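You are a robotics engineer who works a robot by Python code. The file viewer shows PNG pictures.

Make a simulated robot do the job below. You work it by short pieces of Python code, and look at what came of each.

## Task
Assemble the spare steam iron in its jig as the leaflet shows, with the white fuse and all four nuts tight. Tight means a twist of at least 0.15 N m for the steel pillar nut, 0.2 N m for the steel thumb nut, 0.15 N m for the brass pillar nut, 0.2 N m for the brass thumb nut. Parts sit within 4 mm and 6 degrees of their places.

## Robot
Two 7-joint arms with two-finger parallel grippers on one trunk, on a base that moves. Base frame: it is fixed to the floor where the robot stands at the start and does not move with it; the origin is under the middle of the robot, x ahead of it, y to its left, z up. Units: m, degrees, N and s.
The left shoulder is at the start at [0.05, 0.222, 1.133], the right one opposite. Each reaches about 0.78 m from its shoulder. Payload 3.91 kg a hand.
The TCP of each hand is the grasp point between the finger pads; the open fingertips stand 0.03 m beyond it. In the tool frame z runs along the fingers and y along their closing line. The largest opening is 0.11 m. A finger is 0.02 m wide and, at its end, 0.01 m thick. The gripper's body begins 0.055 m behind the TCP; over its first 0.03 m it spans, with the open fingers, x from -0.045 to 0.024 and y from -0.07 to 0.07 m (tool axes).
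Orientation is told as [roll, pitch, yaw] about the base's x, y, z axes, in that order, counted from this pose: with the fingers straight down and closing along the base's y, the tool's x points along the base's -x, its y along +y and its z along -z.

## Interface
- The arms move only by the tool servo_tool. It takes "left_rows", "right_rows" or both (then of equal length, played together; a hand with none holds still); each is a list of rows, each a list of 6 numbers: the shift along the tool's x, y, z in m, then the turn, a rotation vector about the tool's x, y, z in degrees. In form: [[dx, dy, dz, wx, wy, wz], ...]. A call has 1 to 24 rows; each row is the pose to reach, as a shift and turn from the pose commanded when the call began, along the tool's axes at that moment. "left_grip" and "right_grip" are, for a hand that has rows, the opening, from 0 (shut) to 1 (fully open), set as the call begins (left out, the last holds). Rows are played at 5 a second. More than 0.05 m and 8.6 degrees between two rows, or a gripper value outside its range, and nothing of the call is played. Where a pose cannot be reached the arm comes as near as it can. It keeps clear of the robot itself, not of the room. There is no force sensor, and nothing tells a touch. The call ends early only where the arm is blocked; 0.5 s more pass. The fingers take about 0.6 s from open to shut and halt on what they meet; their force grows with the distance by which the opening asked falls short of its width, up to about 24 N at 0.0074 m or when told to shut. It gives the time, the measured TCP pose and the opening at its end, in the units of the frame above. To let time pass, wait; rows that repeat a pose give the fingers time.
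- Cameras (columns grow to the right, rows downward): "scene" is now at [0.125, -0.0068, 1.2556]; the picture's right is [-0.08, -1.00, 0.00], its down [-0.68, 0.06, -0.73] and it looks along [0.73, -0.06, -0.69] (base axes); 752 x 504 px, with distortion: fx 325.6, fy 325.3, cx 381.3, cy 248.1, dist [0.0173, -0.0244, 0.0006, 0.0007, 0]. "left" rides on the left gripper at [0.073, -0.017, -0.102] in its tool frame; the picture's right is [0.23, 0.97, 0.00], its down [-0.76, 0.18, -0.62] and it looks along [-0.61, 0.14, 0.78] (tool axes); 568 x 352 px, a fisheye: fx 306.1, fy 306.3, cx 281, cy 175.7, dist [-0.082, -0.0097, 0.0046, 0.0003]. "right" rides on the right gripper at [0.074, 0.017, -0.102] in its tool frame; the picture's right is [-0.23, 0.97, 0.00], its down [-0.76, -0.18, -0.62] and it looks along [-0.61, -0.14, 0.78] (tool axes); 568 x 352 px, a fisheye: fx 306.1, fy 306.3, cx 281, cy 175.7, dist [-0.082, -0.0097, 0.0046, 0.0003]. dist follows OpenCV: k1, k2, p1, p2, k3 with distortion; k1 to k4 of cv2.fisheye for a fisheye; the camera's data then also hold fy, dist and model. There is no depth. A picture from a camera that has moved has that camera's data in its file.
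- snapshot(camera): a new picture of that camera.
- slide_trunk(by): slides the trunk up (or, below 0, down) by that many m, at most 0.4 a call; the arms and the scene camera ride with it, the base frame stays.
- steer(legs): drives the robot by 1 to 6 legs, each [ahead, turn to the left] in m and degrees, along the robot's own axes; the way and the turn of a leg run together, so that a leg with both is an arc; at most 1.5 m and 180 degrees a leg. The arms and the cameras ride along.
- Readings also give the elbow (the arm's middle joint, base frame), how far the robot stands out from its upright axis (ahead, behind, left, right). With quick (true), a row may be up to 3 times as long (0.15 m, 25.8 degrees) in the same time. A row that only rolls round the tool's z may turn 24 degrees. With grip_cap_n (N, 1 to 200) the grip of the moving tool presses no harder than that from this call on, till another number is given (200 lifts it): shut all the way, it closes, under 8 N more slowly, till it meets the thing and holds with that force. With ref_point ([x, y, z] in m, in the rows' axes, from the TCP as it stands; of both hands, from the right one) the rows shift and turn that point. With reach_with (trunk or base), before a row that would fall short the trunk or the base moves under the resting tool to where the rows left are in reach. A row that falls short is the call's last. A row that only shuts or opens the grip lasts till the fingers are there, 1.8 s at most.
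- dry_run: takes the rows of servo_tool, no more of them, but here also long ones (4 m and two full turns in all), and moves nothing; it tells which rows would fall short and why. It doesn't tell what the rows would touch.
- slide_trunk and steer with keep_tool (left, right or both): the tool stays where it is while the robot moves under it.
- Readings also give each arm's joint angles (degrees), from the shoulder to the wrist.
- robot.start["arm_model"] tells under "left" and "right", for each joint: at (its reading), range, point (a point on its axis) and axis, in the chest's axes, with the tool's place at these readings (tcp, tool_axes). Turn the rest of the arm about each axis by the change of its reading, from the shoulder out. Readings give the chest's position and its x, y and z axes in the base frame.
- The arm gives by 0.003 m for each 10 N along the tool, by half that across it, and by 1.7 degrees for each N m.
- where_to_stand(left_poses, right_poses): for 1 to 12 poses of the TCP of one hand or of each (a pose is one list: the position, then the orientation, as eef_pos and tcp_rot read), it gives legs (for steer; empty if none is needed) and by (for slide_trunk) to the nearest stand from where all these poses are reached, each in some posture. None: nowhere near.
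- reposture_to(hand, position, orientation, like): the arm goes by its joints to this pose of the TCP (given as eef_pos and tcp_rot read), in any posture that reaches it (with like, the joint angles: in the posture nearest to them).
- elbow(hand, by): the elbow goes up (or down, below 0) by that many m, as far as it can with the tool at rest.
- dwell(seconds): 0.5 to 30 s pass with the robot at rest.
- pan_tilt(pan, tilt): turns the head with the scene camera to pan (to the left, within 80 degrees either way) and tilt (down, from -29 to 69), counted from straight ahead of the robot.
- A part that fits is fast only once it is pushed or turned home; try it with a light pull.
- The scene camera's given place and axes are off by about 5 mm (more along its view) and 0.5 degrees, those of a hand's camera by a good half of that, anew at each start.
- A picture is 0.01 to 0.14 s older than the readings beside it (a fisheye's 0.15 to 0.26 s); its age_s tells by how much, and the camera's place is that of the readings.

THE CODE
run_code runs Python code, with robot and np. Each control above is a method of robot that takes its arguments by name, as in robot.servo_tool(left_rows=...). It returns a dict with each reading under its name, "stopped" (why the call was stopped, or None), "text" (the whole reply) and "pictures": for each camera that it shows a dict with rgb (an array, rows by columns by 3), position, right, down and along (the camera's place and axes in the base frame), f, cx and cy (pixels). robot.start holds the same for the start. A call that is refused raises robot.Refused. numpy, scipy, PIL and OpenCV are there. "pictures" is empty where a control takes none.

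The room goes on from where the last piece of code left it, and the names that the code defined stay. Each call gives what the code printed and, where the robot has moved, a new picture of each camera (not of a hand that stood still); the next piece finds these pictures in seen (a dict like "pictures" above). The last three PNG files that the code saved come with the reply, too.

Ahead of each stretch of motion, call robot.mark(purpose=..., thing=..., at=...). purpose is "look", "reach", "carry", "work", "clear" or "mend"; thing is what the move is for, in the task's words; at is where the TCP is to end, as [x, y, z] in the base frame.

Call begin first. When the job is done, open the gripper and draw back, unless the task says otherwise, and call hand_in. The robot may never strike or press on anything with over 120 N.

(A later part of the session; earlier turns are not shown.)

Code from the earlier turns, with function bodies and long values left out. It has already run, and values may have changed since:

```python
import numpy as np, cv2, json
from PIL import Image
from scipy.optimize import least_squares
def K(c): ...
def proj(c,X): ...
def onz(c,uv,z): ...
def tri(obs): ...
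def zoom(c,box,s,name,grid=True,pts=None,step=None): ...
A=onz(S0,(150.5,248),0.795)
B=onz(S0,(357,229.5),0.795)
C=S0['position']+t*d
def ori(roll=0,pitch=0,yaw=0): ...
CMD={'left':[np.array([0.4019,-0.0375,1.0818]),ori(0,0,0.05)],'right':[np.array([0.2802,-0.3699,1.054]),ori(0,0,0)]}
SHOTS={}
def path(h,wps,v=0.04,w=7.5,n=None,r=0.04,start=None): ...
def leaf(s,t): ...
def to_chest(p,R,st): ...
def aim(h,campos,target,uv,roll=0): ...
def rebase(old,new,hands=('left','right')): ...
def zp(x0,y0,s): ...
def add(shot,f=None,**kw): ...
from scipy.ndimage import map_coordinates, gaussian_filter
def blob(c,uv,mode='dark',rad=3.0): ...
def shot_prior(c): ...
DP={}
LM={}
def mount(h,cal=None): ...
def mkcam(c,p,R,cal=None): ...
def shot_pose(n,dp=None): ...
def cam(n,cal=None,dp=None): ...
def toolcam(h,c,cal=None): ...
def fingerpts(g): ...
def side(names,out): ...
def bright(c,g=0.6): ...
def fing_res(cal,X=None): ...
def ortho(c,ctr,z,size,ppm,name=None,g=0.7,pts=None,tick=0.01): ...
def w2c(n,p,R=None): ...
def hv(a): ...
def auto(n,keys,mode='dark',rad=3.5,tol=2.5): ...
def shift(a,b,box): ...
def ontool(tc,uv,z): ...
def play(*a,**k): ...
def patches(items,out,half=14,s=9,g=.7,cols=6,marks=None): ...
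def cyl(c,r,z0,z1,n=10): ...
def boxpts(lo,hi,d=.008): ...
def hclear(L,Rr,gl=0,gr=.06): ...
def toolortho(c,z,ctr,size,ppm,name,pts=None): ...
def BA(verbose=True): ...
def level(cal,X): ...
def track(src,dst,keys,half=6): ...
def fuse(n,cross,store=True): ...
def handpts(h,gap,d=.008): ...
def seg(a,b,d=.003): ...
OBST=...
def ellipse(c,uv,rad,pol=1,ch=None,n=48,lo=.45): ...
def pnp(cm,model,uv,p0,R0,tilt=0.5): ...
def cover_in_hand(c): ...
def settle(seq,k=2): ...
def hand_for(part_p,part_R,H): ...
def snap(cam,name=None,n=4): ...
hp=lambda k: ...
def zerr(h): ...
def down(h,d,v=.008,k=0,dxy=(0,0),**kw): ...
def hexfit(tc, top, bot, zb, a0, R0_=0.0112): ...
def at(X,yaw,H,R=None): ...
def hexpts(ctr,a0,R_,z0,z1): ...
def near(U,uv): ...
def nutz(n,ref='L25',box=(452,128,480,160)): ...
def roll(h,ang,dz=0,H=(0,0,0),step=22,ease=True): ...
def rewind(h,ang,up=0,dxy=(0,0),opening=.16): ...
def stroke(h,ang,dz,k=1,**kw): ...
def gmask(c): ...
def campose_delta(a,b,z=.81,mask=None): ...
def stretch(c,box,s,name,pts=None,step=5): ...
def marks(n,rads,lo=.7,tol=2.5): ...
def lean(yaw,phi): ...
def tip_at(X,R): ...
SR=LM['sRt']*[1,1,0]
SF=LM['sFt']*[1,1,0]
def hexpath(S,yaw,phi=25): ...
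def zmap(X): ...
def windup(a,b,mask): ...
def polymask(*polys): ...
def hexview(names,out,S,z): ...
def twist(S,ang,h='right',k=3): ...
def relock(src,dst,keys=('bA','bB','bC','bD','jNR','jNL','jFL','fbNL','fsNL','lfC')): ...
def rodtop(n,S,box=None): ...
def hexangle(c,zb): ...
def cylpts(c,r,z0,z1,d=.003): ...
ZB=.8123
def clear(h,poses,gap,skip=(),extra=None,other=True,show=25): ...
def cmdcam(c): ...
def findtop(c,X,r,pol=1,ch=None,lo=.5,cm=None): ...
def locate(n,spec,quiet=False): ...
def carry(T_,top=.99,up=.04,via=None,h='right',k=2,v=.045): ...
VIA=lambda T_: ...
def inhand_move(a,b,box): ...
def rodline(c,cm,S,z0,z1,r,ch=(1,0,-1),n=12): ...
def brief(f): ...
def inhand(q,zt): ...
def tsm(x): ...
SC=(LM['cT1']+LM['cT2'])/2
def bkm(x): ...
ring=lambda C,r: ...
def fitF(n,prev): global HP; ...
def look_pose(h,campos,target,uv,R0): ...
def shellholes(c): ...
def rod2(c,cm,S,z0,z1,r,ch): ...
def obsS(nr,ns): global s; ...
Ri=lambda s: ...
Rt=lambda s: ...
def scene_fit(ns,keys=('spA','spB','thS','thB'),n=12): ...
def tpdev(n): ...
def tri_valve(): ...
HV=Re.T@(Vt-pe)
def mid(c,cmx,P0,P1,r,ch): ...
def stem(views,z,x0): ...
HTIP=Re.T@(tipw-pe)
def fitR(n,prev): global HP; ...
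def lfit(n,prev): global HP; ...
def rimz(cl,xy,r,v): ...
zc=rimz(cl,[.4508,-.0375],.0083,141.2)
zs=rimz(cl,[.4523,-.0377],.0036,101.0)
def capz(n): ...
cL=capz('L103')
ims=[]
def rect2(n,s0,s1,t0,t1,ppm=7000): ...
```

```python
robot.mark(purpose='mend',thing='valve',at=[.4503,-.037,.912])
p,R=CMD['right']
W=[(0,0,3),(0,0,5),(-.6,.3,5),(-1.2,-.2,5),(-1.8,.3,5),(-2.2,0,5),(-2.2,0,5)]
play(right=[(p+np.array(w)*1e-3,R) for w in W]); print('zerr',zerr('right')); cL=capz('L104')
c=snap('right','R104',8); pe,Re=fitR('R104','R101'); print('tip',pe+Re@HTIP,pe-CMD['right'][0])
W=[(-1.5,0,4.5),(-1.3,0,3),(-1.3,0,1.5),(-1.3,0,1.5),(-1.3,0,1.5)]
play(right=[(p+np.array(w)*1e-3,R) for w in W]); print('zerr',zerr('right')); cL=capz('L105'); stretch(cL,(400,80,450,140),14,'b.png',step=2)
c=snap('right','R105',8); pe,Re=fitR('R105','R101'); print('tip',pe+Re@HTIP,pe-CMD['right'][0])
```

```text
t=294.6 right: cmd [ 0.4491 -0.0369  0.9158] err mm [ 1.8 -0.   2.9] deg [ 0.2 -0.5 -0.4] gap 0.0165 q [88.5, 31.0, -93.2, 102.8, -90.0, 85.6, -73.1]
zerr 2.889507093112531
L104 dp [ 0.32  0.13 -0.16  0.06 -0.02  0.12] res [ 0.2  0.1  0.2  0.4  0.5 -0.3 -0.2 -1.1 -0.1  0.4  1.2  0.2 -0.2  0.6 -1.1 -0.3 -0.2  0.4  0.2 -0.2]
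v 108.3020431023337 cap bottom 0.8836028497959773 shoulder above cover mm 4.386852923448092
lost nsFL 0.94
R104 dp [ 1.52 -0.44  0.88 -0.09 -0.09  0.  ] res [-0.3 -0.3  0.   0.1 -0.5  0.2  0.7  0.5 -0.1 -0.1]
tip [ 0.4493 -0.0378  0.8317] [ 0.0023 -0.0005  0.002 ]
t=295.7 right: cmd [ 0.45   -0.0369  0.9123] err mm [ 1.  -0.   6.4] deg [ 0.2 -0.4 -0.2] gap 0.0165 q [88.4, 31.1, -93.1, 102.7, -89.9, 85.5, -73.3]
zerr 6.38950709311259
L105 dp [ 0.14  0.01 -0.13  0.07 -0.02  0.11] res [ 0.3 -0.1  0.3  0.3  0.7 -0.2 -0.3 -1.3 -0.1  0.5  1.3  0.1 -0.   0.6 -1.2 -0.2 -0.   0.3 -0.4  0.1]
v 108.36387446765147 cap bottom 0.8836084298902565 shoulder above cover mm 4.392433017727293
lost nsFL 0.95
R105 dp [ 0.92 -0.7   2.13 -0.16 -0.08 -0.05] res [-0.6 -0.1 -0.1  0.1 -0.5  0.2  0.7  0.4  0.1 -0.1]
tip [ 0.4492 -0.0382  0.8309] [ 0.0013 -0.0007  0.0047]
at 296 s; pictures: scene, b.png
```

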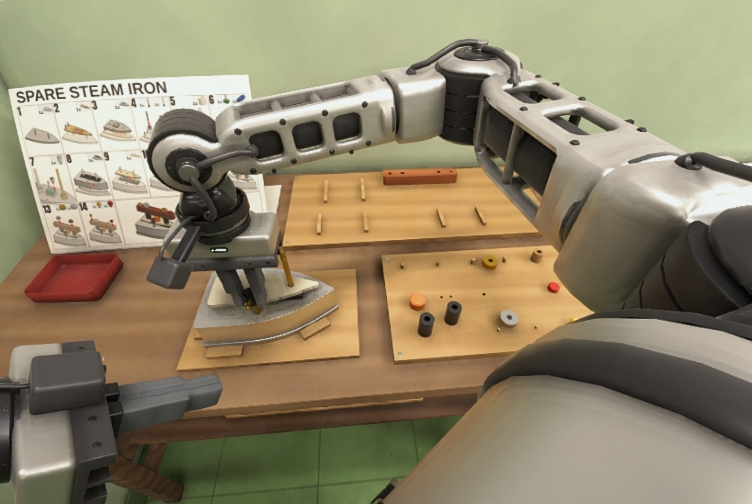

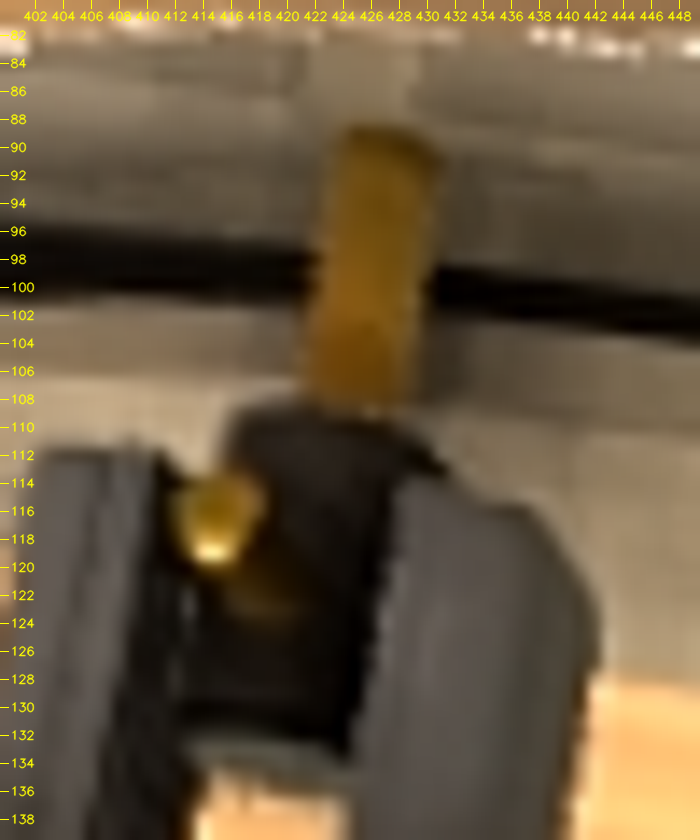

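```python
print([k for k in SHOTS if k.startswith('leaf')])
def bestview(s_,t_):
    X=leaf(s_,t_); b=[]
    for k in SHOTS:
        c=SHOTS[k]
        try:
            cm=cam(k); u=proj(cm,X)
            if 30<u[0]<c['rgb'].shape[1]-30 and 20<u[1]<(185 if c['cam']!='scene' else 400) and (X-cm['position'])@cm['along']>0: b.append((round(float(np.linalg.norm(X-cm['position'])),2),k,np.round(u).astype(int).tolist()))
        except Exception as e: pass
    return sorted(b)[:4]
for nm,st_ in(('10',(.58,.47)),('4',(.58,.75)),('7',(.09,.47)),('13',(.09,.18))): print(nm,bestview(*st_))
Image.fromarray(rect2('leaf1',.0,1.0,.28,.92,3300)).save('a.png')
Image.fromarray(rect2('leaf1',.48,.70,.30,.62,11000)).save('b.png')
```

```text
['leaf1']
10 [(0.26, 'leaf1', [359, 52]), (0.73, 'S0', [263, 166]), (0.73, 'S1', [262, 167]), (0.75, 'S10', [310, 140])]
4 [(0.26, 'leaf1', [349, 151]), (0.74, 'S0', [256, 122]), (0.74, 'S1', [256, 122]), (0.75, 'S10', [313, 97])]
7 [(0.36, 'leaf1', [532, 101]), (0.8, 'S0', [154, 173]), (0.8, 'S1', [154, 173]), (0.86, 'S10', [224, 128])]
13 [(0.38, 'leaf1', [527, 29]), (0.8, 'S0', [163, 218]), (0.8, 'S1', [163, 218]), (0.81, 'Sdown', [126, 30])]
at 296 s; pictures: a.png, b.png
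```

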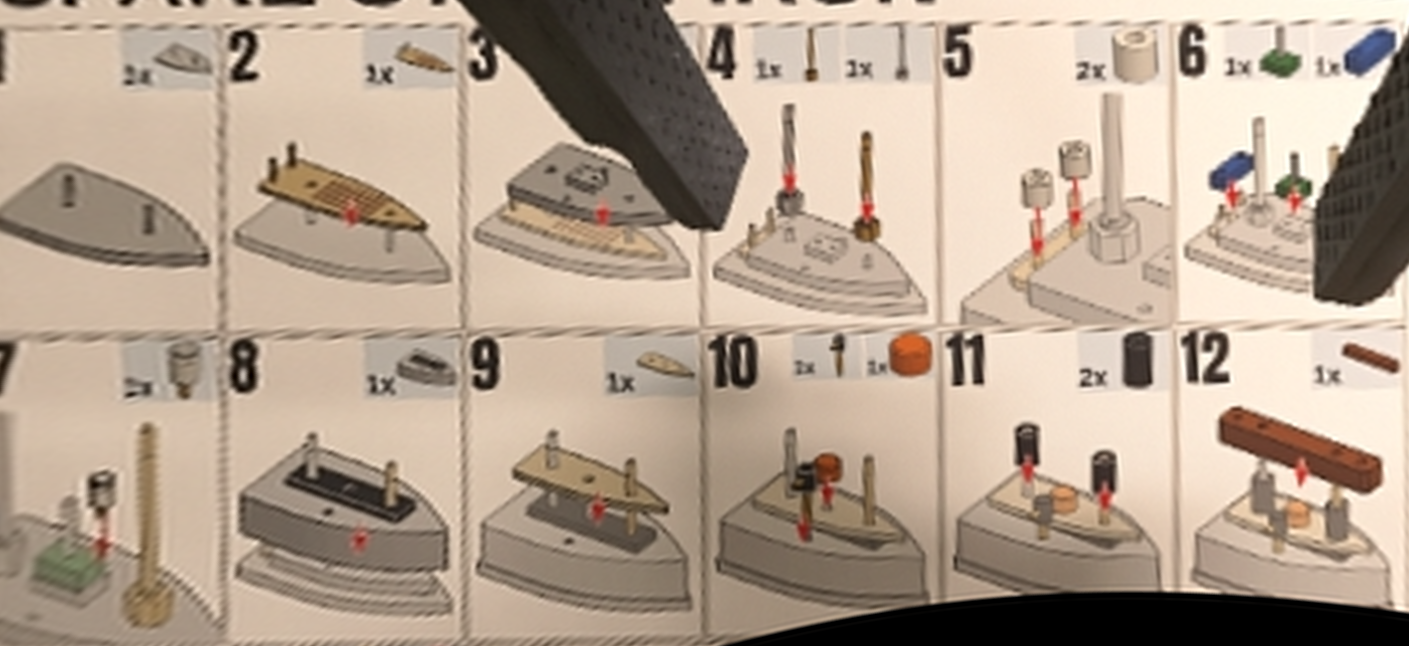

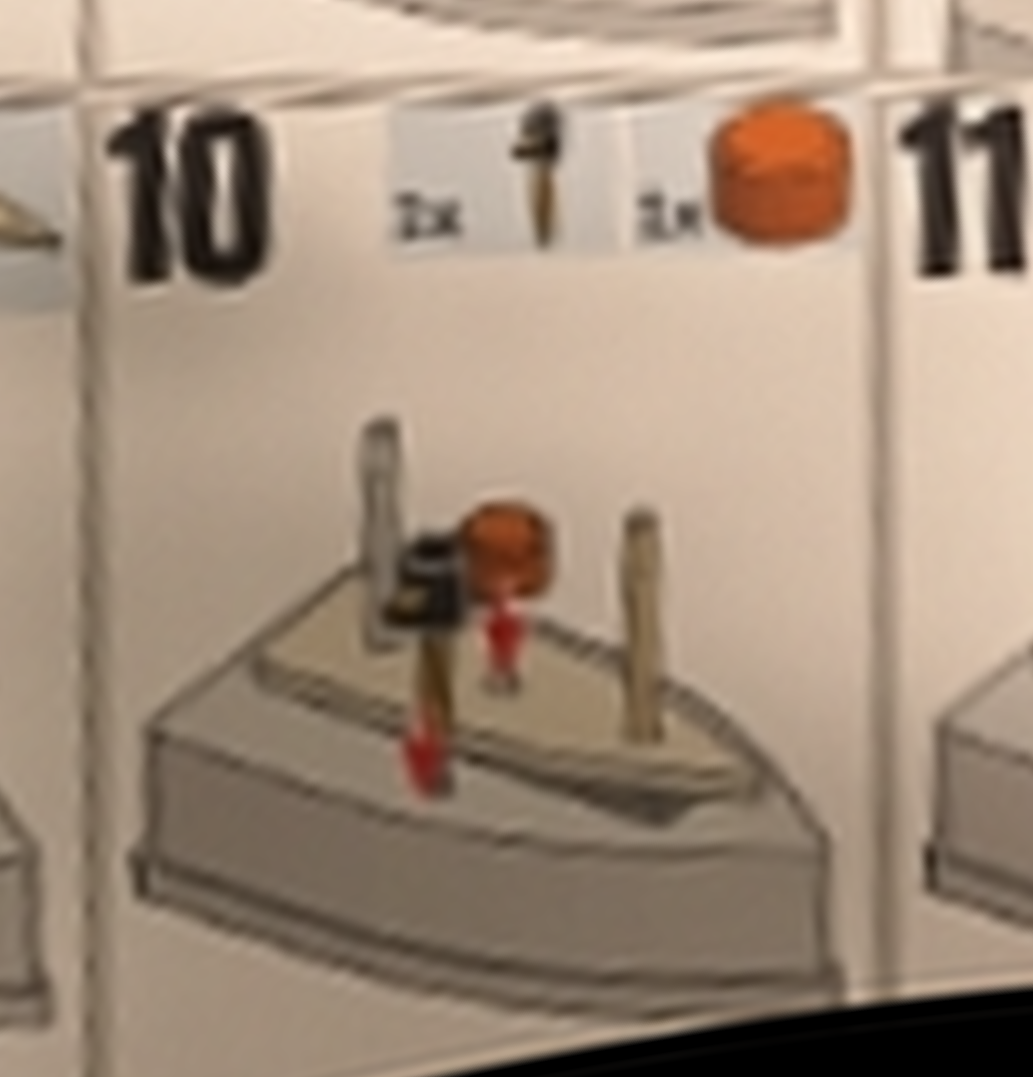

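```python
robot.mark(purpose='work',thing='valve',at=[.451,-.0372,.9205])
p,R=CMD['right']
W=[(.5,-.2,3),(1,-.3,6),(1,-.3,8.2),(1,-.3,8.2),(1,-.3,8.2)]
play(right=[(p+np.array(w)*1e-3,R) for w in W]); print('zerr',zerr('right')); cL=capz('L106'); stretch(cL,(400,80,450,140),14,'b.png',step=2)
c=snap('right','R106',8); pe,Re=fitR('R106','R101'); print('tip',pe+Re@HTIP,pe-CMD['right'][0])
```

```text
t=296.8 right: cmd [ 0.451  -0.0372  0.9205] err mm [ 0.1  0.1 -1.8] deg [ 0.2 -0.2 -0.3] gap 0.0165 q [88.4, 31.2, -93.0, 102.9, -89.8, 85.5, -73.2]
zerr -1.8104929068873954
L106 dp [ 0.41  0.14 -0.26  0.07 -0.01  0.13] res [ 0.5  0.1  0.3  0.3  0.5 -0.4 -0.1 -1.1 -0.1  0.4  1.1  0.2 -0.2  0.6 -1.3 -0.3 -0.1  0.4  0.2 -0.1]
v 108.62569664231273 cap bottom 0.8838683318348313 shoulder above cover mm 4.652334962302107
lost nsFL 0.93
R106 dp [ 0.46  0.02 -1.14  0.04 -0.05 -0.06] res [-0.1 -0.4  0.2  0.1 -0.4 -0.   0.5  0.3 -0.1  0.1]
tip [ 0.4491 -0.0374  0.8325] [ 0.0005  0.     -0.0019]
at 297 s; pictures: scene, b.png
```

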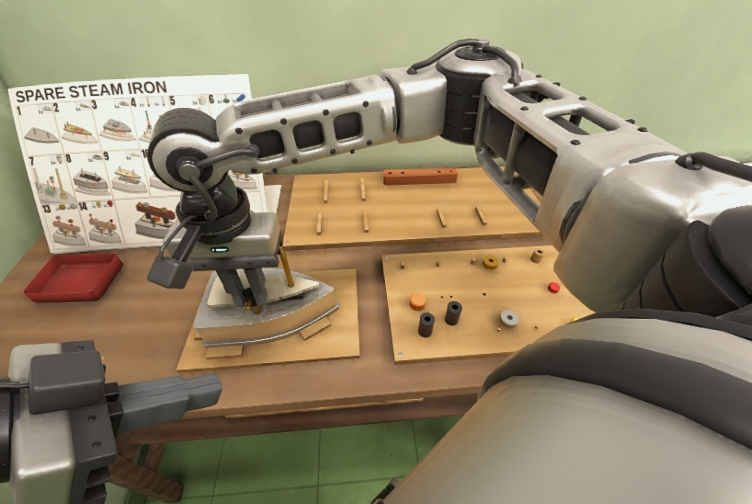

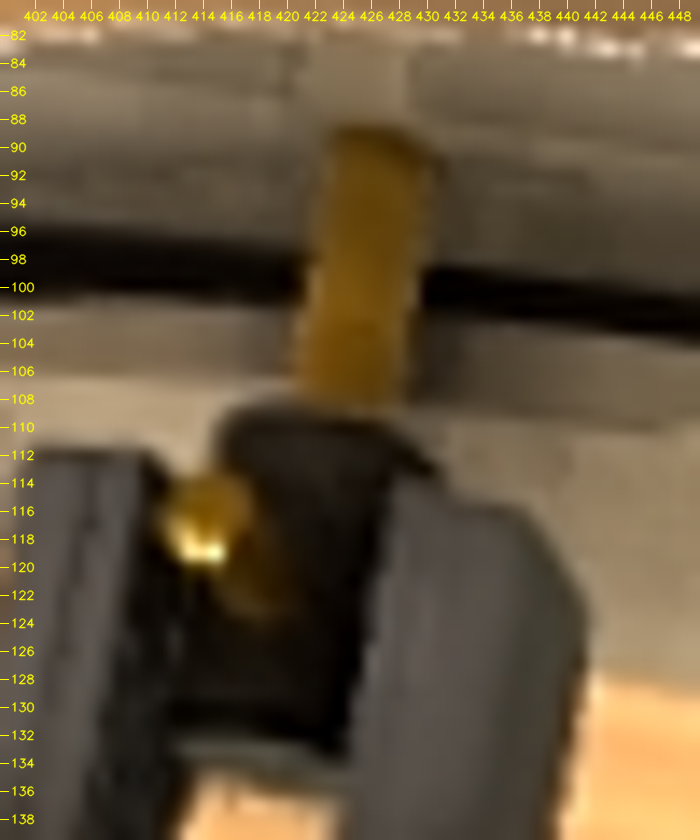

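```python
robot.mark(purpose='work',thing='valve',at=[.451,-.0372,.914])
down('right',CMD['right'][0][2]-.9062,v=.004,k=2); print('zerr',zerr('right'))
cL=capz('L107'); stretch(cL,(400,80,450,140),14,'b.png',step=2)
c=snap('right','R107',8); pe,Re=fitR('R107','R101'); print('tip',pe+Re@HTIP,pe-CMD['right'][0], 'in-hand',shift(SHOTS['R96'],c,(260,94,280,128)))
```

```text
t=298.3 right: cmd [ 0.451  -0.0372  0.9062] err mm [-0.3  0.6  8.4] deg [ 0.1 -0.2 -0.2] gap 0.0165 q [87.8, 30.9, -93.2, 102.4, -90.3, 85.2, -73.5]
zerr 8.399999999999963
L107 dp [-0.01 -0.15 -0.14  0.06 -0.    0.09] res [-0.2  0.   0.3  0.2  0.6 -0.1 -0.2 -1.3  0.1  0.7  1.3  0.  -0.   0.5 -1.4 -0.3  0.1  0.5 -0.2 -0.1]
v 104.67411935938523 cap bottom 0.8795915631899004 shoulder above cover mm 0.37556631737123425
lost nsFL 0.88
R107 dp [ 0.42 -0.47  2.91 -0.2  -0.06  0.01] res [-0.6 -0.1 -0.1  0.5 -0.5  0.2  0.7  0.4 -0.  -0.4]
tip [ 0.4489 -0.0382  0.8264] [ 0.0003 -0.0002  0.0063] in-hand [0.1327 0.154 ]
at 298 s; pictures: scene, right, b.png
```

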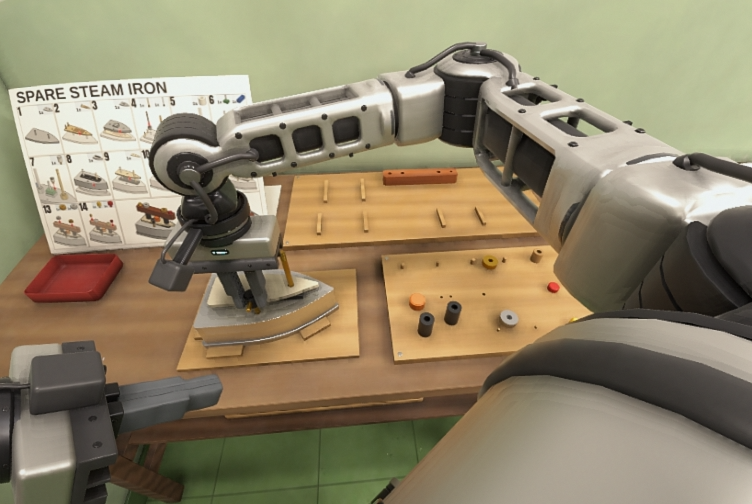

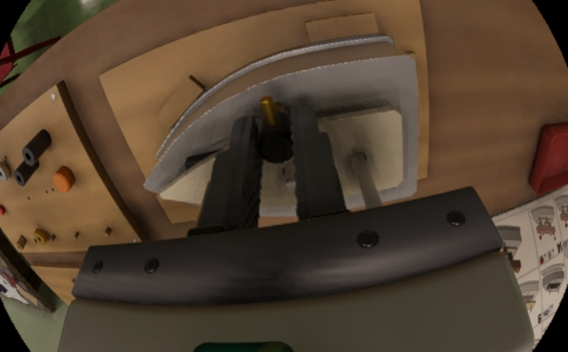

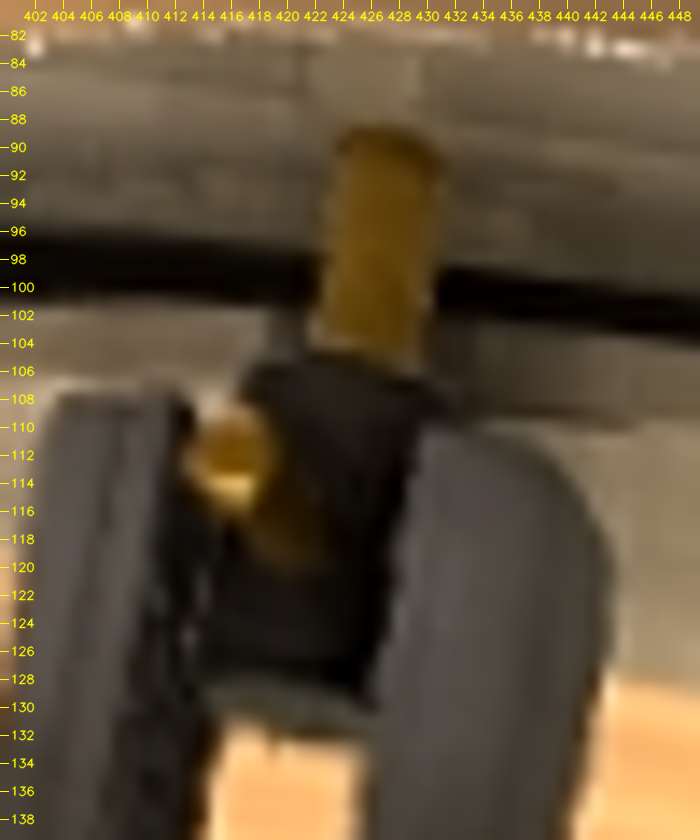

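```python
down('right',.003,v=.004,k=2); print('zerr',zerr('right'))
cL=capz('L108'); stretch(cL,(400,80,450,140),14,'b.png',step=2)
c=snap('right','R108',8); pe,Re=fitR('R108','R101'); print('tip',pe+Re@HTIP,pe-CMD['right'][0], 'in-hand',shift(SHOTS['R96'],c,(260,94,280,128)))
cm=cam('R108'); tips=onz(cm,(265.8,101),.8796+.0148); base=pe+Re@HV; print('spout azimuth',np.degrees(np.arctan2(*(tips-base)[1::-1]))%360, tips-base)
ims=[]
for n in('R62','R71','R72','R63'):
    cm=cam(n); u=np.round(proj(cm,LM['dial'])).astype(int); b=(u[0]-36,max(u[1]-36,0),u[0]+36,max(u[1]-36,0)+72)
    zoom(bright(SHOTS[n],.7),b,7,'t.png',pts=proj(cm,np.vstack([ring(LM['dial'],.013),ring(np.r_[LM['dial'][:2],ZB],.013)]))); ims.append(np.array(Image.open('t.png')))
Image.fromarray(np.vstack([np.hstack(ims[:2]),np.hstack(ims[2:])])).save('a.png'); Image.open('b.png').save('c.png')
```

```text
t=299.2 right: cmd [ 0.451  -0.0372  0.9032] err mm [-0.5  0.6 10.9] deg [ 0.2 -0.2 -0.2] gap 0.0169 q [87.7, 31.0, -93.2, 102.3, -90.4, 85.1, -73.6]
zerr 10.90000000000002
L108 dp [-0.09 -0.16 -0.03  0.07 -0.03  0.08] res [-0.1  0.   0.3  0.2  0.6  0.2 -0.4 -1.3  0.1  0.7  1.3 -0.1  0.   0.5 -1.4 -0.3  0.1  0.4 -0.2 -0.2]
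v 104.5 cap bottom 0.8795603509542316 shoulder above cover mm 0.3443540817024138
lost nsFL 0.93
R108 dp [ 0.37 -0.74  3.97 -0.25 -0.06  0.01] res [-0.7  0.1 -0.2  0.4 -0.3  0.2  0.7  0.2  0.  -0.3]
tip [ 0.4488 -0.0384  0.8254] [ 0.0002 -0.0005  0.0083] in-hand [0.2199 0.489 ]
spout azimuth 182.23351857987757 [-0.0203 -0.0008 -0.0072]
at 299 s; pictures: scene, t.png, a.png, c.png
```

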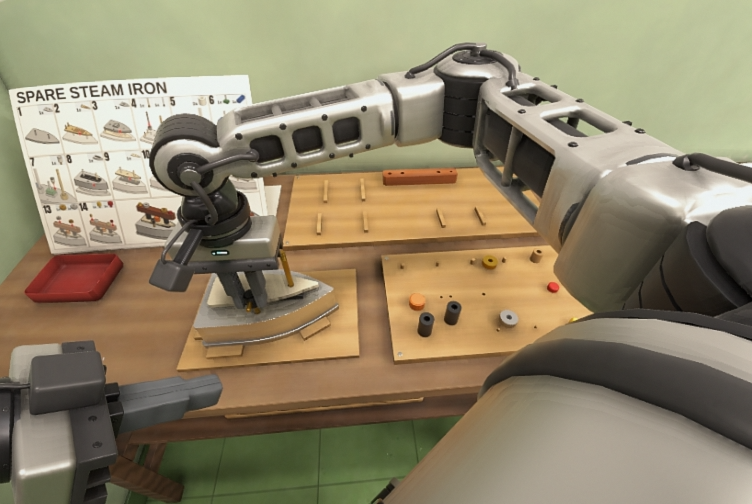

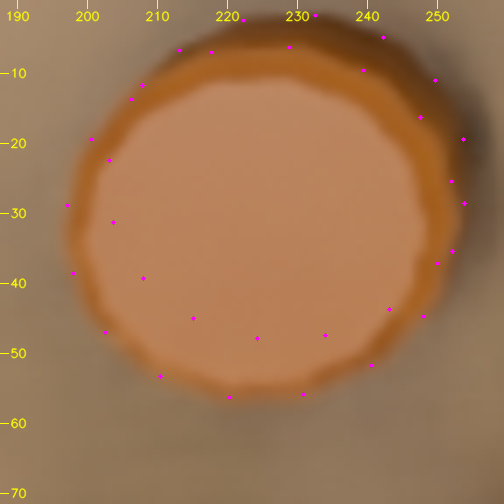

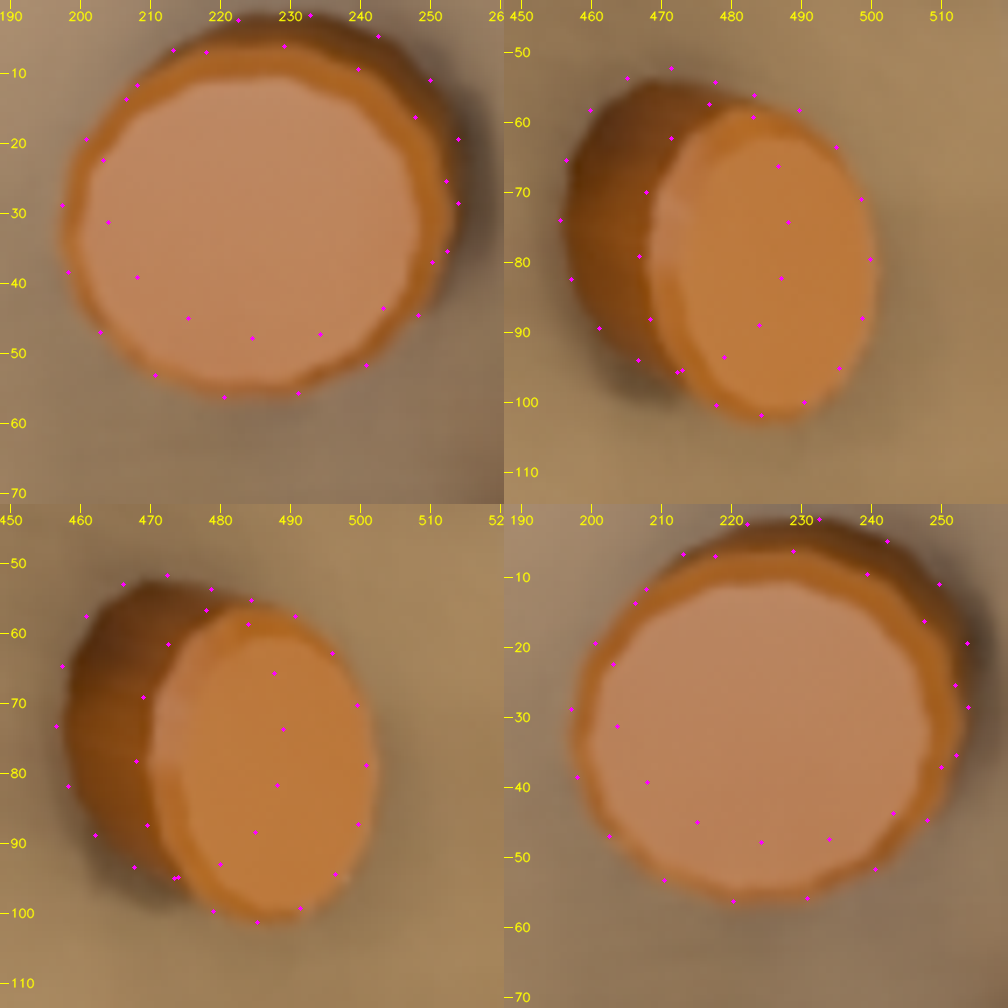

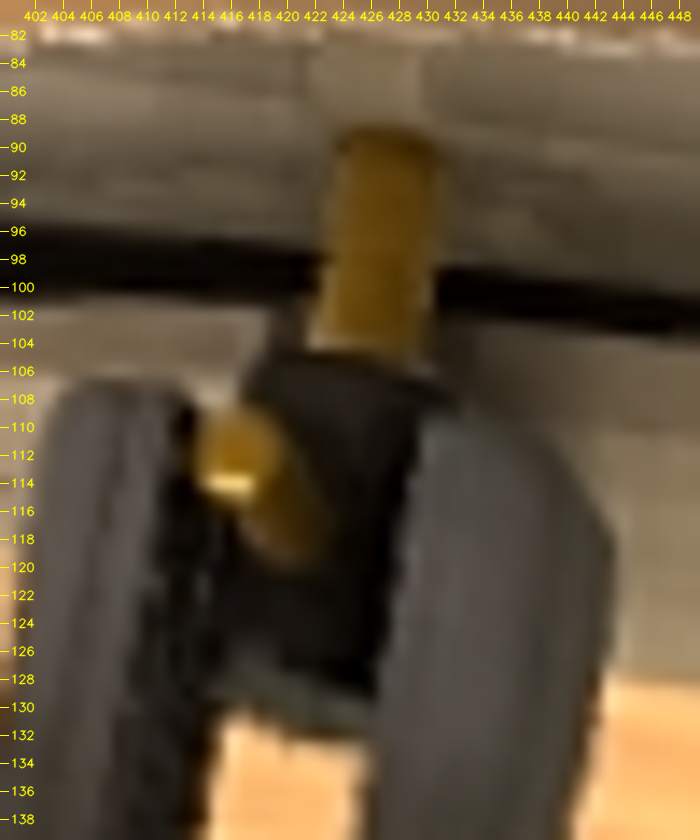

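```python
OBST['valvein']=np.vstack([cylpts(LM['cS'],.0083,.8796,.904),seg(LM['cS']+[0,0,.0586],LM['cS']+[-.021,-.001,.0586])])
RD=ori(0,0,-35); D=LM['dial'].copy(); D[2]=.8262
GD=tip_at([D[0],D[1],ZB+.004],RD)
p,R=CMD['right']; st=(p+[0,0,.0105],R)
seq=settle(path('right',[(p+[-.002,0,.06],R),([.445,-.13,.98],ori(0,0,-12)),([.48,-.26,.935],RD),(GD[0]+[0,0,.04],RD),GD],v=.042,w=8,r=.03,start=st),2)
m=clear('right',seq,.038,skip=('dial','valvein','plate','iron'))
CMD0=CMD['right']; CMD['right']=[np.r_[SC[:2],.96],RD]; clear('right',[(np.r_[SC[:2],.909],RD)],.032,skip=('plate','tstat'),show=30); CMD['right']=CMD0
r=play(right=seq,dry=True)
if m>=5 and 'every row' in r['text']:
    robot.mark(purpose='clear',thing='valve',at=st[0].tolist())
    play(right=[(p+[0,0,.006],R),(p+[0,0,.0095],R)]); play(right=[st,st],rg=.35)
    robot.mark(purpose='reach',thing='orange dial',at=GD[0].tolist())
    play(right=seq)
    c=snap('right','R109',8); cm=cmdcam(c)
    zoom(bright(c,.7),(220,80,340,190),8,'a.png',pts=proj(cm,ring(D,.0112)))
    c=snap('left','L109',12); lfit('L109','L96'); zoom(c,(385,75,475,150),11,'b.png')
```

```text
clearance mm,row {'pillarS': (14, 0), 'pillarB': (16, 0), 'spA': (13, 10), 'spB': (11, 10)}
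clearance mm,row {'pillarS': (9, 0), 'pillarB': (12, 0), 'iron': (19, 0), 'valvein': (5, 0)}
13 rows; every row is in reach
t=300.0 right: cmd [ 0.451  -0.0372  0.9127] err mm [-0.3  0.5  1.4] deg [ 0.1 -0.2 -0.2] gap 0.0166 q [87.8, 31.1, -93.2, 102.6, -90.3, 85.2, -73.4]
t=300.4 right: cmd [ 0.451  -0.0372  0.9137] err mm [-0.2  0.6  0.5] deg [ 0.1  0.1 -0.2] gap 0.0387 q [87.7, 31.2, -93.1, 102.4, -90.0, 85.1, -73.7]
t=303.3 right: cmd [ 0.4896 -0.2755  0.8463] err mm [-1.   0.5  0.4] deg [0.  0.2 0.1] gap 0.0387 q [77.0, 78.9, -99.6, 130.3, -106.5, 74.8, -53.4]
L109 dp [ 0.26  0.17 -0.17  0.07 -0.01  0.1 ] res [ 0.3  0.1  0.3  0.3  0.7 -0.2  0.  -1.2 -0.6 -0.   1.4  0.4 -0.4  0.6 -1.2 -0.4 -0.   0.3  0.2  0.1]
at 303 s; pictures: scene, right, a.png, b.png
```

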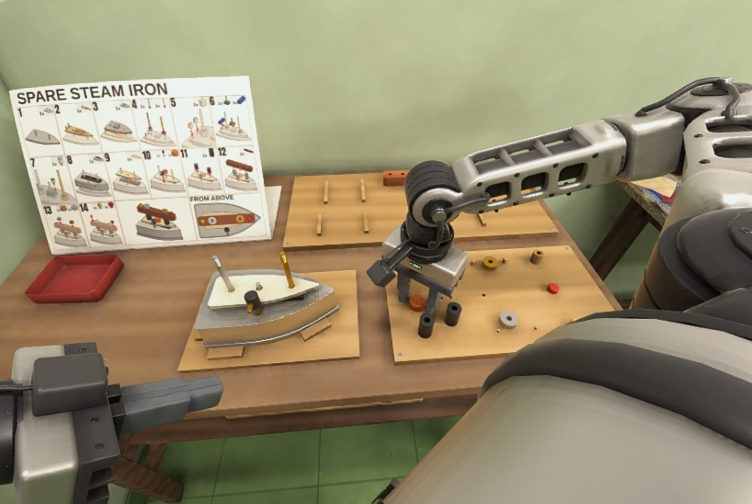

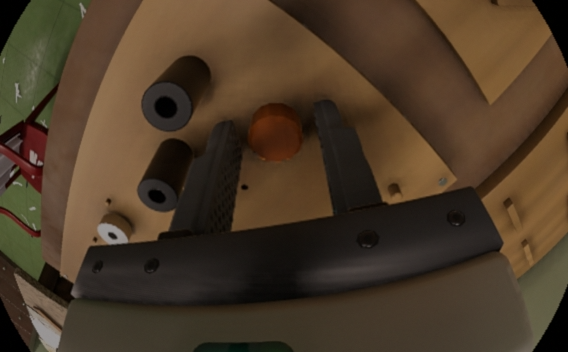

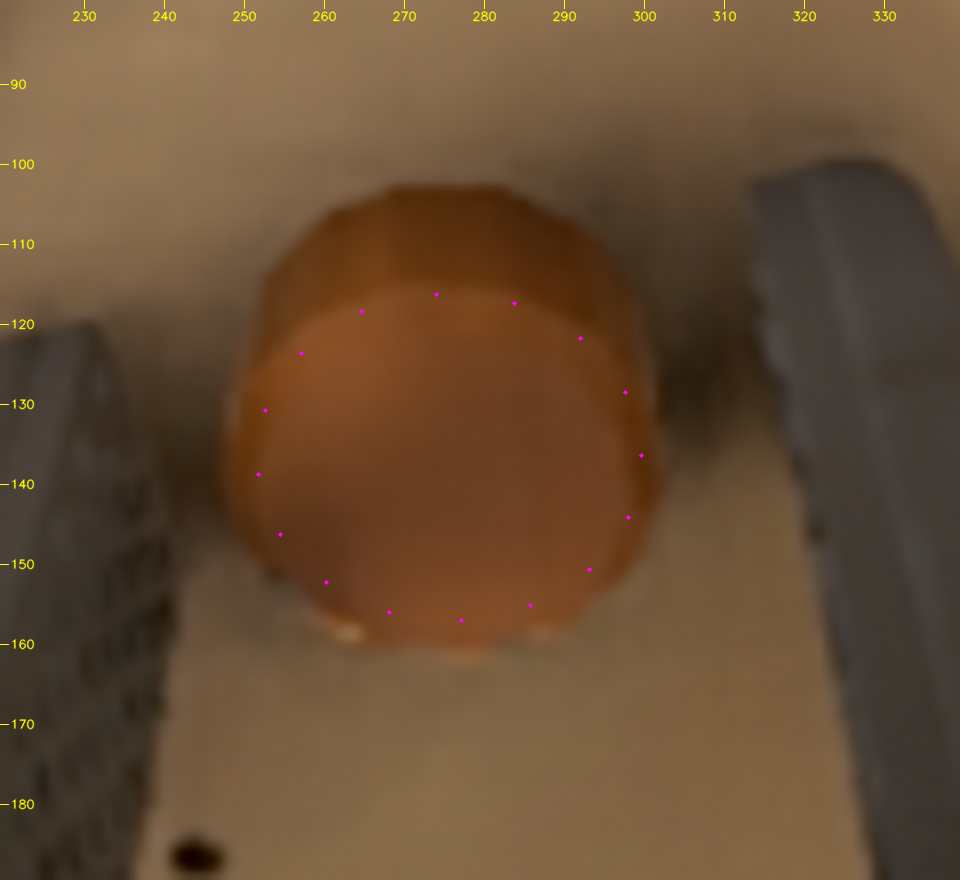

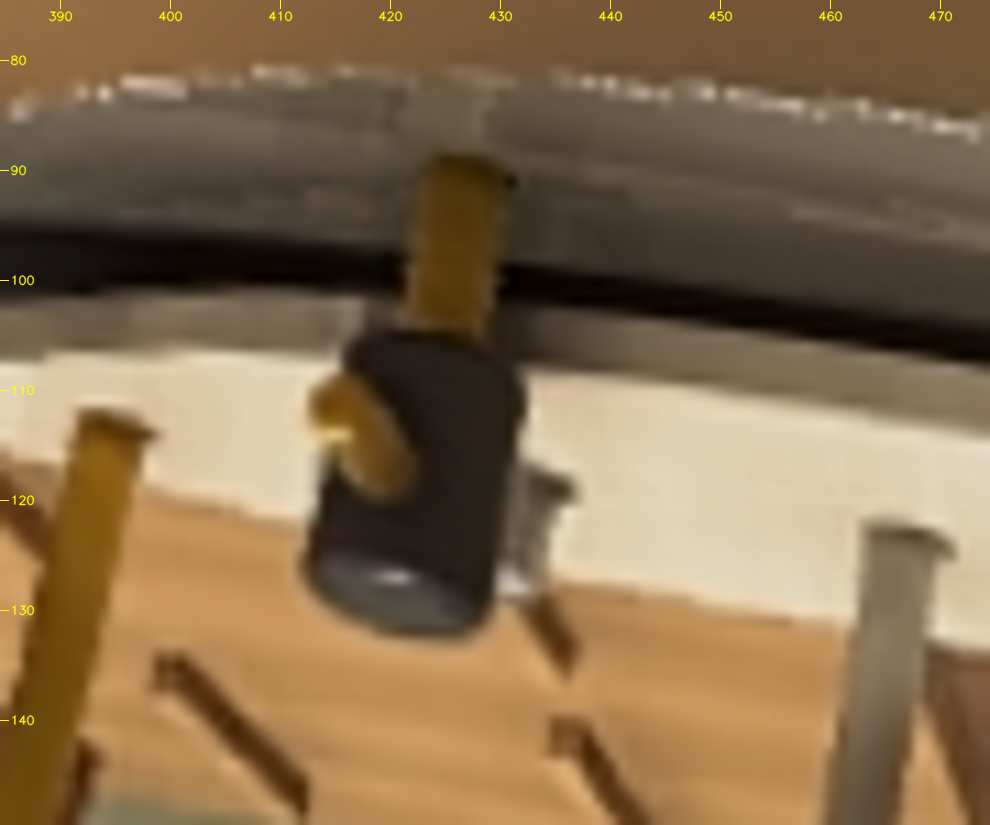

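```python
from scipy.spatial import ConvexHull
def ringn(C,r,n=48):
    a=np.arange(n)*2*np.pi/n; return np.asarray(C)+np.c_[np.cos(a),np.sin(a),0*a]*r
def silfit(c,cm,C,prof,g,keep=None,free=(0,1),name=None,rng=3.5,quiet=False):
    """fit the outline of an upright turned part (prof: (r,z) rings above C); g: picture that is high on the part"""
    C=np.array(C,float); sc=1.
    def hull(C,sc=1,zs=1):
        U=proj(cm,np.vstack([ringn(C+[0,0,z*zs],r*sc) for r,z in prof])); return U,ConvexHull(U)
    x=np.zeros(5)
    for it in range(3):
        U,H=hull(C+np.r_[x[:3]]*1e-3,1+x[3]*.01,1+x[4]*.01); V=U[H.vertices]; E=[];N=[]
        for a,b in zip(V,np.roll(V,-1,0)):
            L=np.linalg.norm(b-a); t=(b-a)/L; nn=np.array([t[1],-t[0]])
            for f in(np.arange(max(1,int(L/1.5)))+.5)/max(1,int(L/1.5)):
                u=a+(b-a)*f
                if keep is not None and not keep(u,nn): continue
                o=np.arange(-rng,rng,.05); v=map_coordinates(g,[u[1]+o*nn[1],u[0]+o*nn[0]],order=3,mode='nearest'); d=-np.gradient(v); d=np.clip(d-.5*d.max(),0,None)
                if d.sum()>0: E.append(u+nn*(o*d).sum()/d.sum())
        E=np.array(E); free=list(free)
        def f(y):
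            z=x.copy(); z[free]=y; U,H=hull(C+z[:3]*1e-3,1+z[3]*.01,1+z[4]*.01); return (E@H.equations[:,:2].T+H.equations[:,2]).max(1)
        s=least_squares(f,x[free],loss='cauchy',f_scale=.4,diff_step=None,x_scale=1,jac=lambda y:np.array([(f(y+e)-f(y-e))/.04 for e in np.eye(len(y))*.02]).T); x[free]=s.x
    if not quiet: print('fit',np.round(x,2),'n',len(E),'mad %.2f'%np.median(np.abs(s.fun)))
    if name:
        m=E.mean(0).astype(int); hw=int(np.abs(E-m).max()+10); zoom(bright(c,.7),(max(m[0]-hw,0),max(m[1]-hw,0),m[0]+hw,m[1]+hw),max(4,800//(2*hw)),name,pts=E)
    return C+x[:3]*1e-3,x
def ratio(c,w):
    f=c['f32']; return (f@np.array(w,np.float32))/(f.sum(2)+8)
c=SHOTS['R109']; pe,Re=locate('R109',{'spA':(.0045,1),'spB':(.0045,1),'thS':(.0033,1)})
DPROF=[(.013,0),(.013,.0125),(.0112,.0142)]
DC,x=silfit(c,cam('R109'),np.r_[D[:2],ZB],DPROF,ratio(c,(1,-1,0)),free=(0,1,3,4),name='a.png')
for n in('R63','R72'): silfit(SHOTS[n],cam(n),np.r_[D[:2],ZB],DPROF,ratio(SHOTS[n],(1,-1,0)),free=(0,1,3,4),keep=lambda u,nn:u[1]>4)
print('dial - fingertips',(DC-(pe+Re[:,2]*.03))*1e3)
```

```text
[('spA', [-1.1, 0.5]), ('spB', [-1.2, 0.3])]
R109 dp [ 0.31  0.35 -0.19  0.01 -0.    0.02] res [-0.1 -0.1  0.4  0.1]
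fit [ 0.32 -0.37  0.   -3.43 10.07] n 100 mad 0.30
fit [ 0.05 -0.06  0.   -0.12  5.97] n 91 mad 0.18
fit [ 0.24  0.63  0.   -2.23 14.49] n 66 mad 0.19
dial - fingertips [ 0.4676 -0.9296 -3.972 ]
at 303 s; pictures: a.png
```

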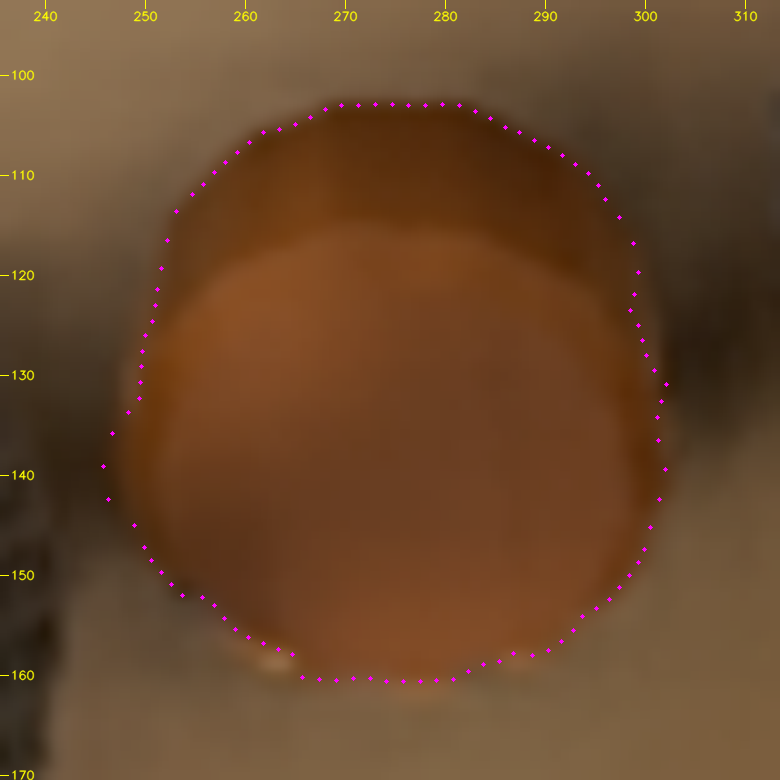

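```python
DPROF=[(.0128,0),(.0128,.0138),(.011,.0157)]
p,R=CMD['right']; G2=(p+[.0004,-.0008,0],R)
play(right=[G2]*3,rg=0)
c=snap('right','R110',10); DP['R110']=DP['R109'].copy(); pe,Re=locate('R110',{'spA':(.0045,1),'spB':(.0045,1),'thS':(.0033,1)})
DC,x=silfit(c,cam('R110'),DC,DPROF,ratio(c,(1,-1,0)),keep=lambda u,nn:abs(nn[1])>.6,name='a.png')
HD=Re.T@(DC-pe); print('HD',HD*1e3)
# the shaft's top from earlier views
obs=[(cam('R73'),ellipse(SHOTS['R73'],(253,92),4.2,pol=-1)),(cam('L96'),(431.3,128.2)),(cam('R76'),ellipse(SHOTS['R76'],(250.2,100),4.5,pol=-1))]
X,res=tri(obs); print(X,res,(X-SC)*1e3)
for n in('R73','R76'): print(n,(onz(cam(n),obs[0 if n=='R73' else 2][1],.8875)-SC)*1e3)
s,cs=scene_fit('S110',keys=('spA','spB','thS','thB')); zoom(s,(245,275,275,305),25,'b.png',pts=proj(cs,[np.r_[SC[:2],.8875],np.r_[SC[:2],.875]]),step=2)
```

```text
t=304.3 right: cmd [ 0.49   -0.2763  0.8463] err mm [-1.5  0.5  0.9] deg [0.  0.2 0.1] gap 0.0236 q [77.0, 79.2, -99.6, 130.4, -106.6, 74.8, -53.5]
[('spA', [0.9, 0.3]), ('spB', [0.4, 0.3]), ('thS', [0.2, 0.2])]
R110 dp [ 0.01  0.23 -0.25  0.02 -0.01  0.04] res [-0.3 -0.1  0.4 -0.1  0.2  0.1]
fit [ 0.35 -0.69  0.    0.    0.  ] n 62 mad 0.50
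HD [-1.1644 -0.0526 34.1054]
[ 0.483  -0.036   0.8871] [array([ 0.5, -0.1]), array([-0.3, -0. ]), array([0.3, 0.1])] [-0.6283 -0.0508 43.5122]
R73 [-0.7032 -0.1906 43.8858]
R76 [-0.7815 -0.0576 43.8858]
lost bB 0.83
S110 dp [ 0.02  0.01 -0.   -0.   -0.   -0.  ] res [-0.  -0.   0.1  0.  -0.   0.   0.1  0.1 -0.1 -0.1 -0.   0.2  0.2 -0.2 -0.1  0.  -0.1  0.  -0.  -0.2]
at 304 s; pictures: scene, right, a.png, b.png
```

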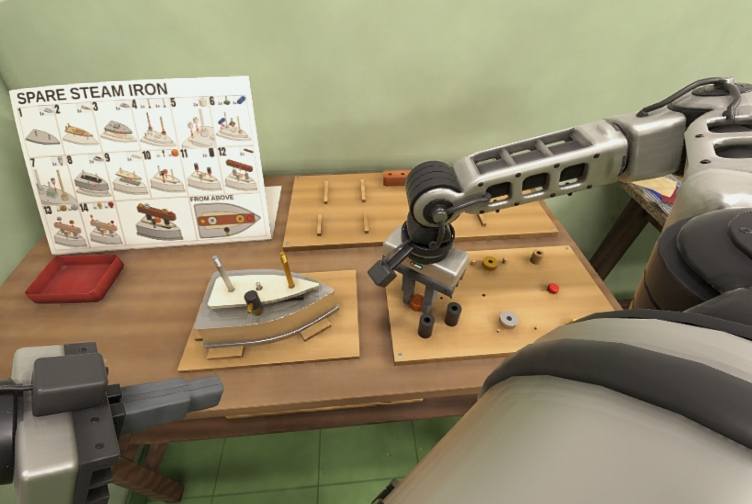

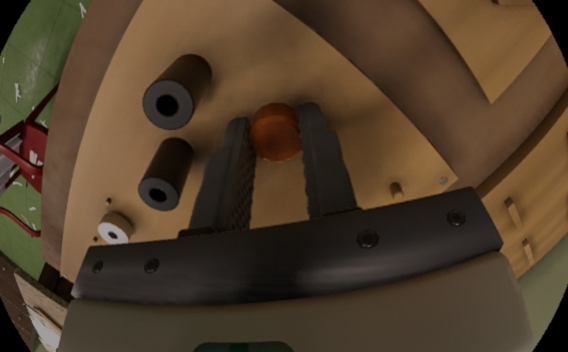

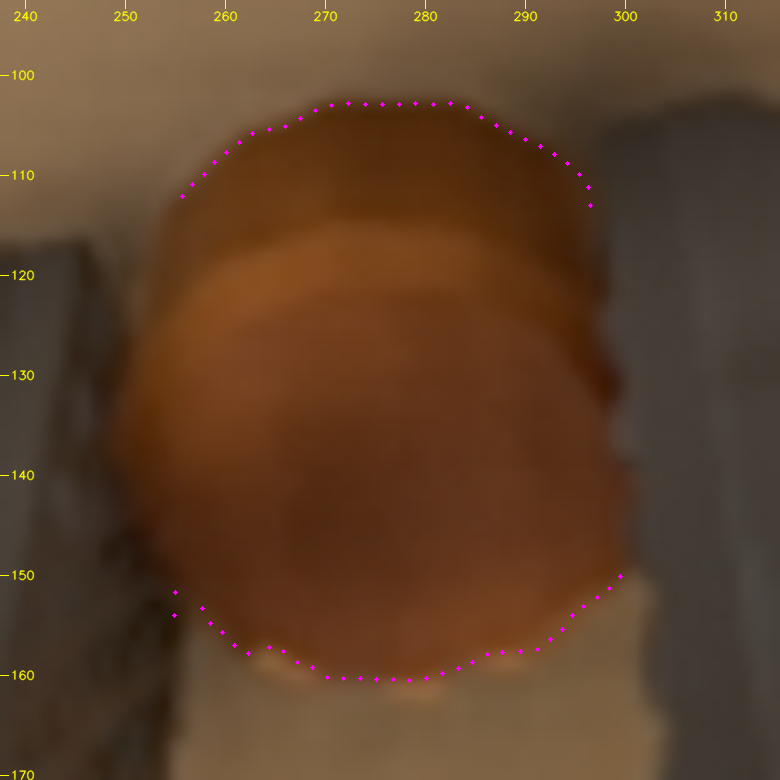

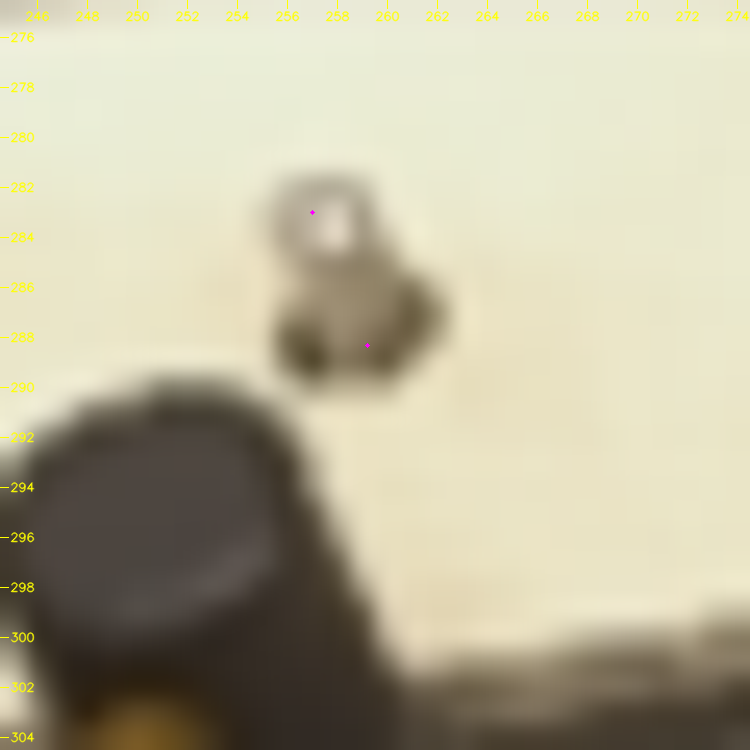

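```python
OBST.pop('dial',None); HD[0]=-.0009
SHF=np.array([.4832,-.0361,.887])
T_=at(SHF+[0,0,.004],0,HD,RD)
p,R=CMD['right']; ex=cylpts([0,0],.013,0,.016)@R+HD
seq=settle(path('right',[(p+[0,0,.06],R),([.515,-.17,.985],R),([.508,-.055,.992],R),(np.r_[T_[0][:2],.975],R),(T_[0]+[0,0,.015],R),T_],v=.04,r=.025),3)
m=clear('right',seq,.024,extra=ex,skip=('tstat',)); r=play(right=seq,dry=True)
if m>=5 and 'every row' in r['text']:
    robot.mark(purpose='carry',thing='orange dial',at=(T_[0]-[0,0,.014]).tolist())
    play(right=seq)
    c=snap('right','R111',10); cm=cmdcam(c)
    zoom(bright(c,.7),(180,20,400,200),5,'a.png',pts=proj(cm,[SHF,np.r_[SR[:2],.875],np.r_[SF[:2],.875],np.r_[SR[:2],.946],np.r_[SF[:2],.946],LM['cS']+[0,0,.068]]))
    c=snap('left','L111',12); lfit('L111','L96'); zoom(c,(400,105,460,165),14,'b.png',pts=proj(cam('L111'),np.vstack([ring(SHF+[0,0,.004],.0128),SHF])))
    s,cs=scene_fit('S111'); zoom(s,(235,255,285,305),16,'c.png',pts=proj(cs,ring(SHF+[0,0,.004],.0128)))
```

```text
clearance mm,row {'pillarS': (7, 10), 'pillarB': (11, 9), 'spA': (14, 0), 'spB': (18, 0), 'plate': (17, 11), 'valvein': (7, 11)}
15 rows; every row is in reach
t=307.4 right: cmd [ 0.4825 -0.0355  0.9251] err mm [0.6 1.1 0.5] deg [0.  0.2 0.1] gap 0.0236 q [89.8, 31.6, -93.6, 98.6, -90.5, 86.2, -40.2]
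L111 dp [-0.01  0.25 -0.41  0.07  0.02  0.14] res [ 0.2 -0.1  0.4  0.2  0.4 -0.2 -0.3 -1.3  0.1  0.7  1.3  0.1 -0.2  0.6 -1.  -0.8 -0.   0.4  0.   0.2]
lost bB 0.82
lost bD 0.95
S111 dp [ 0.01  0.05 -0.04  0.   -0.01 -0.01] res [-0.   0.2 -0.3 -0.1  0.   0.1  0.2 -0.1 -0.2 -0.2 -0.1  0.3  0.4 -0.4 -0.1  0.1 -0.   0.2]
at 307 s; pictures: scene, right, a.png, b.png, c.png
```

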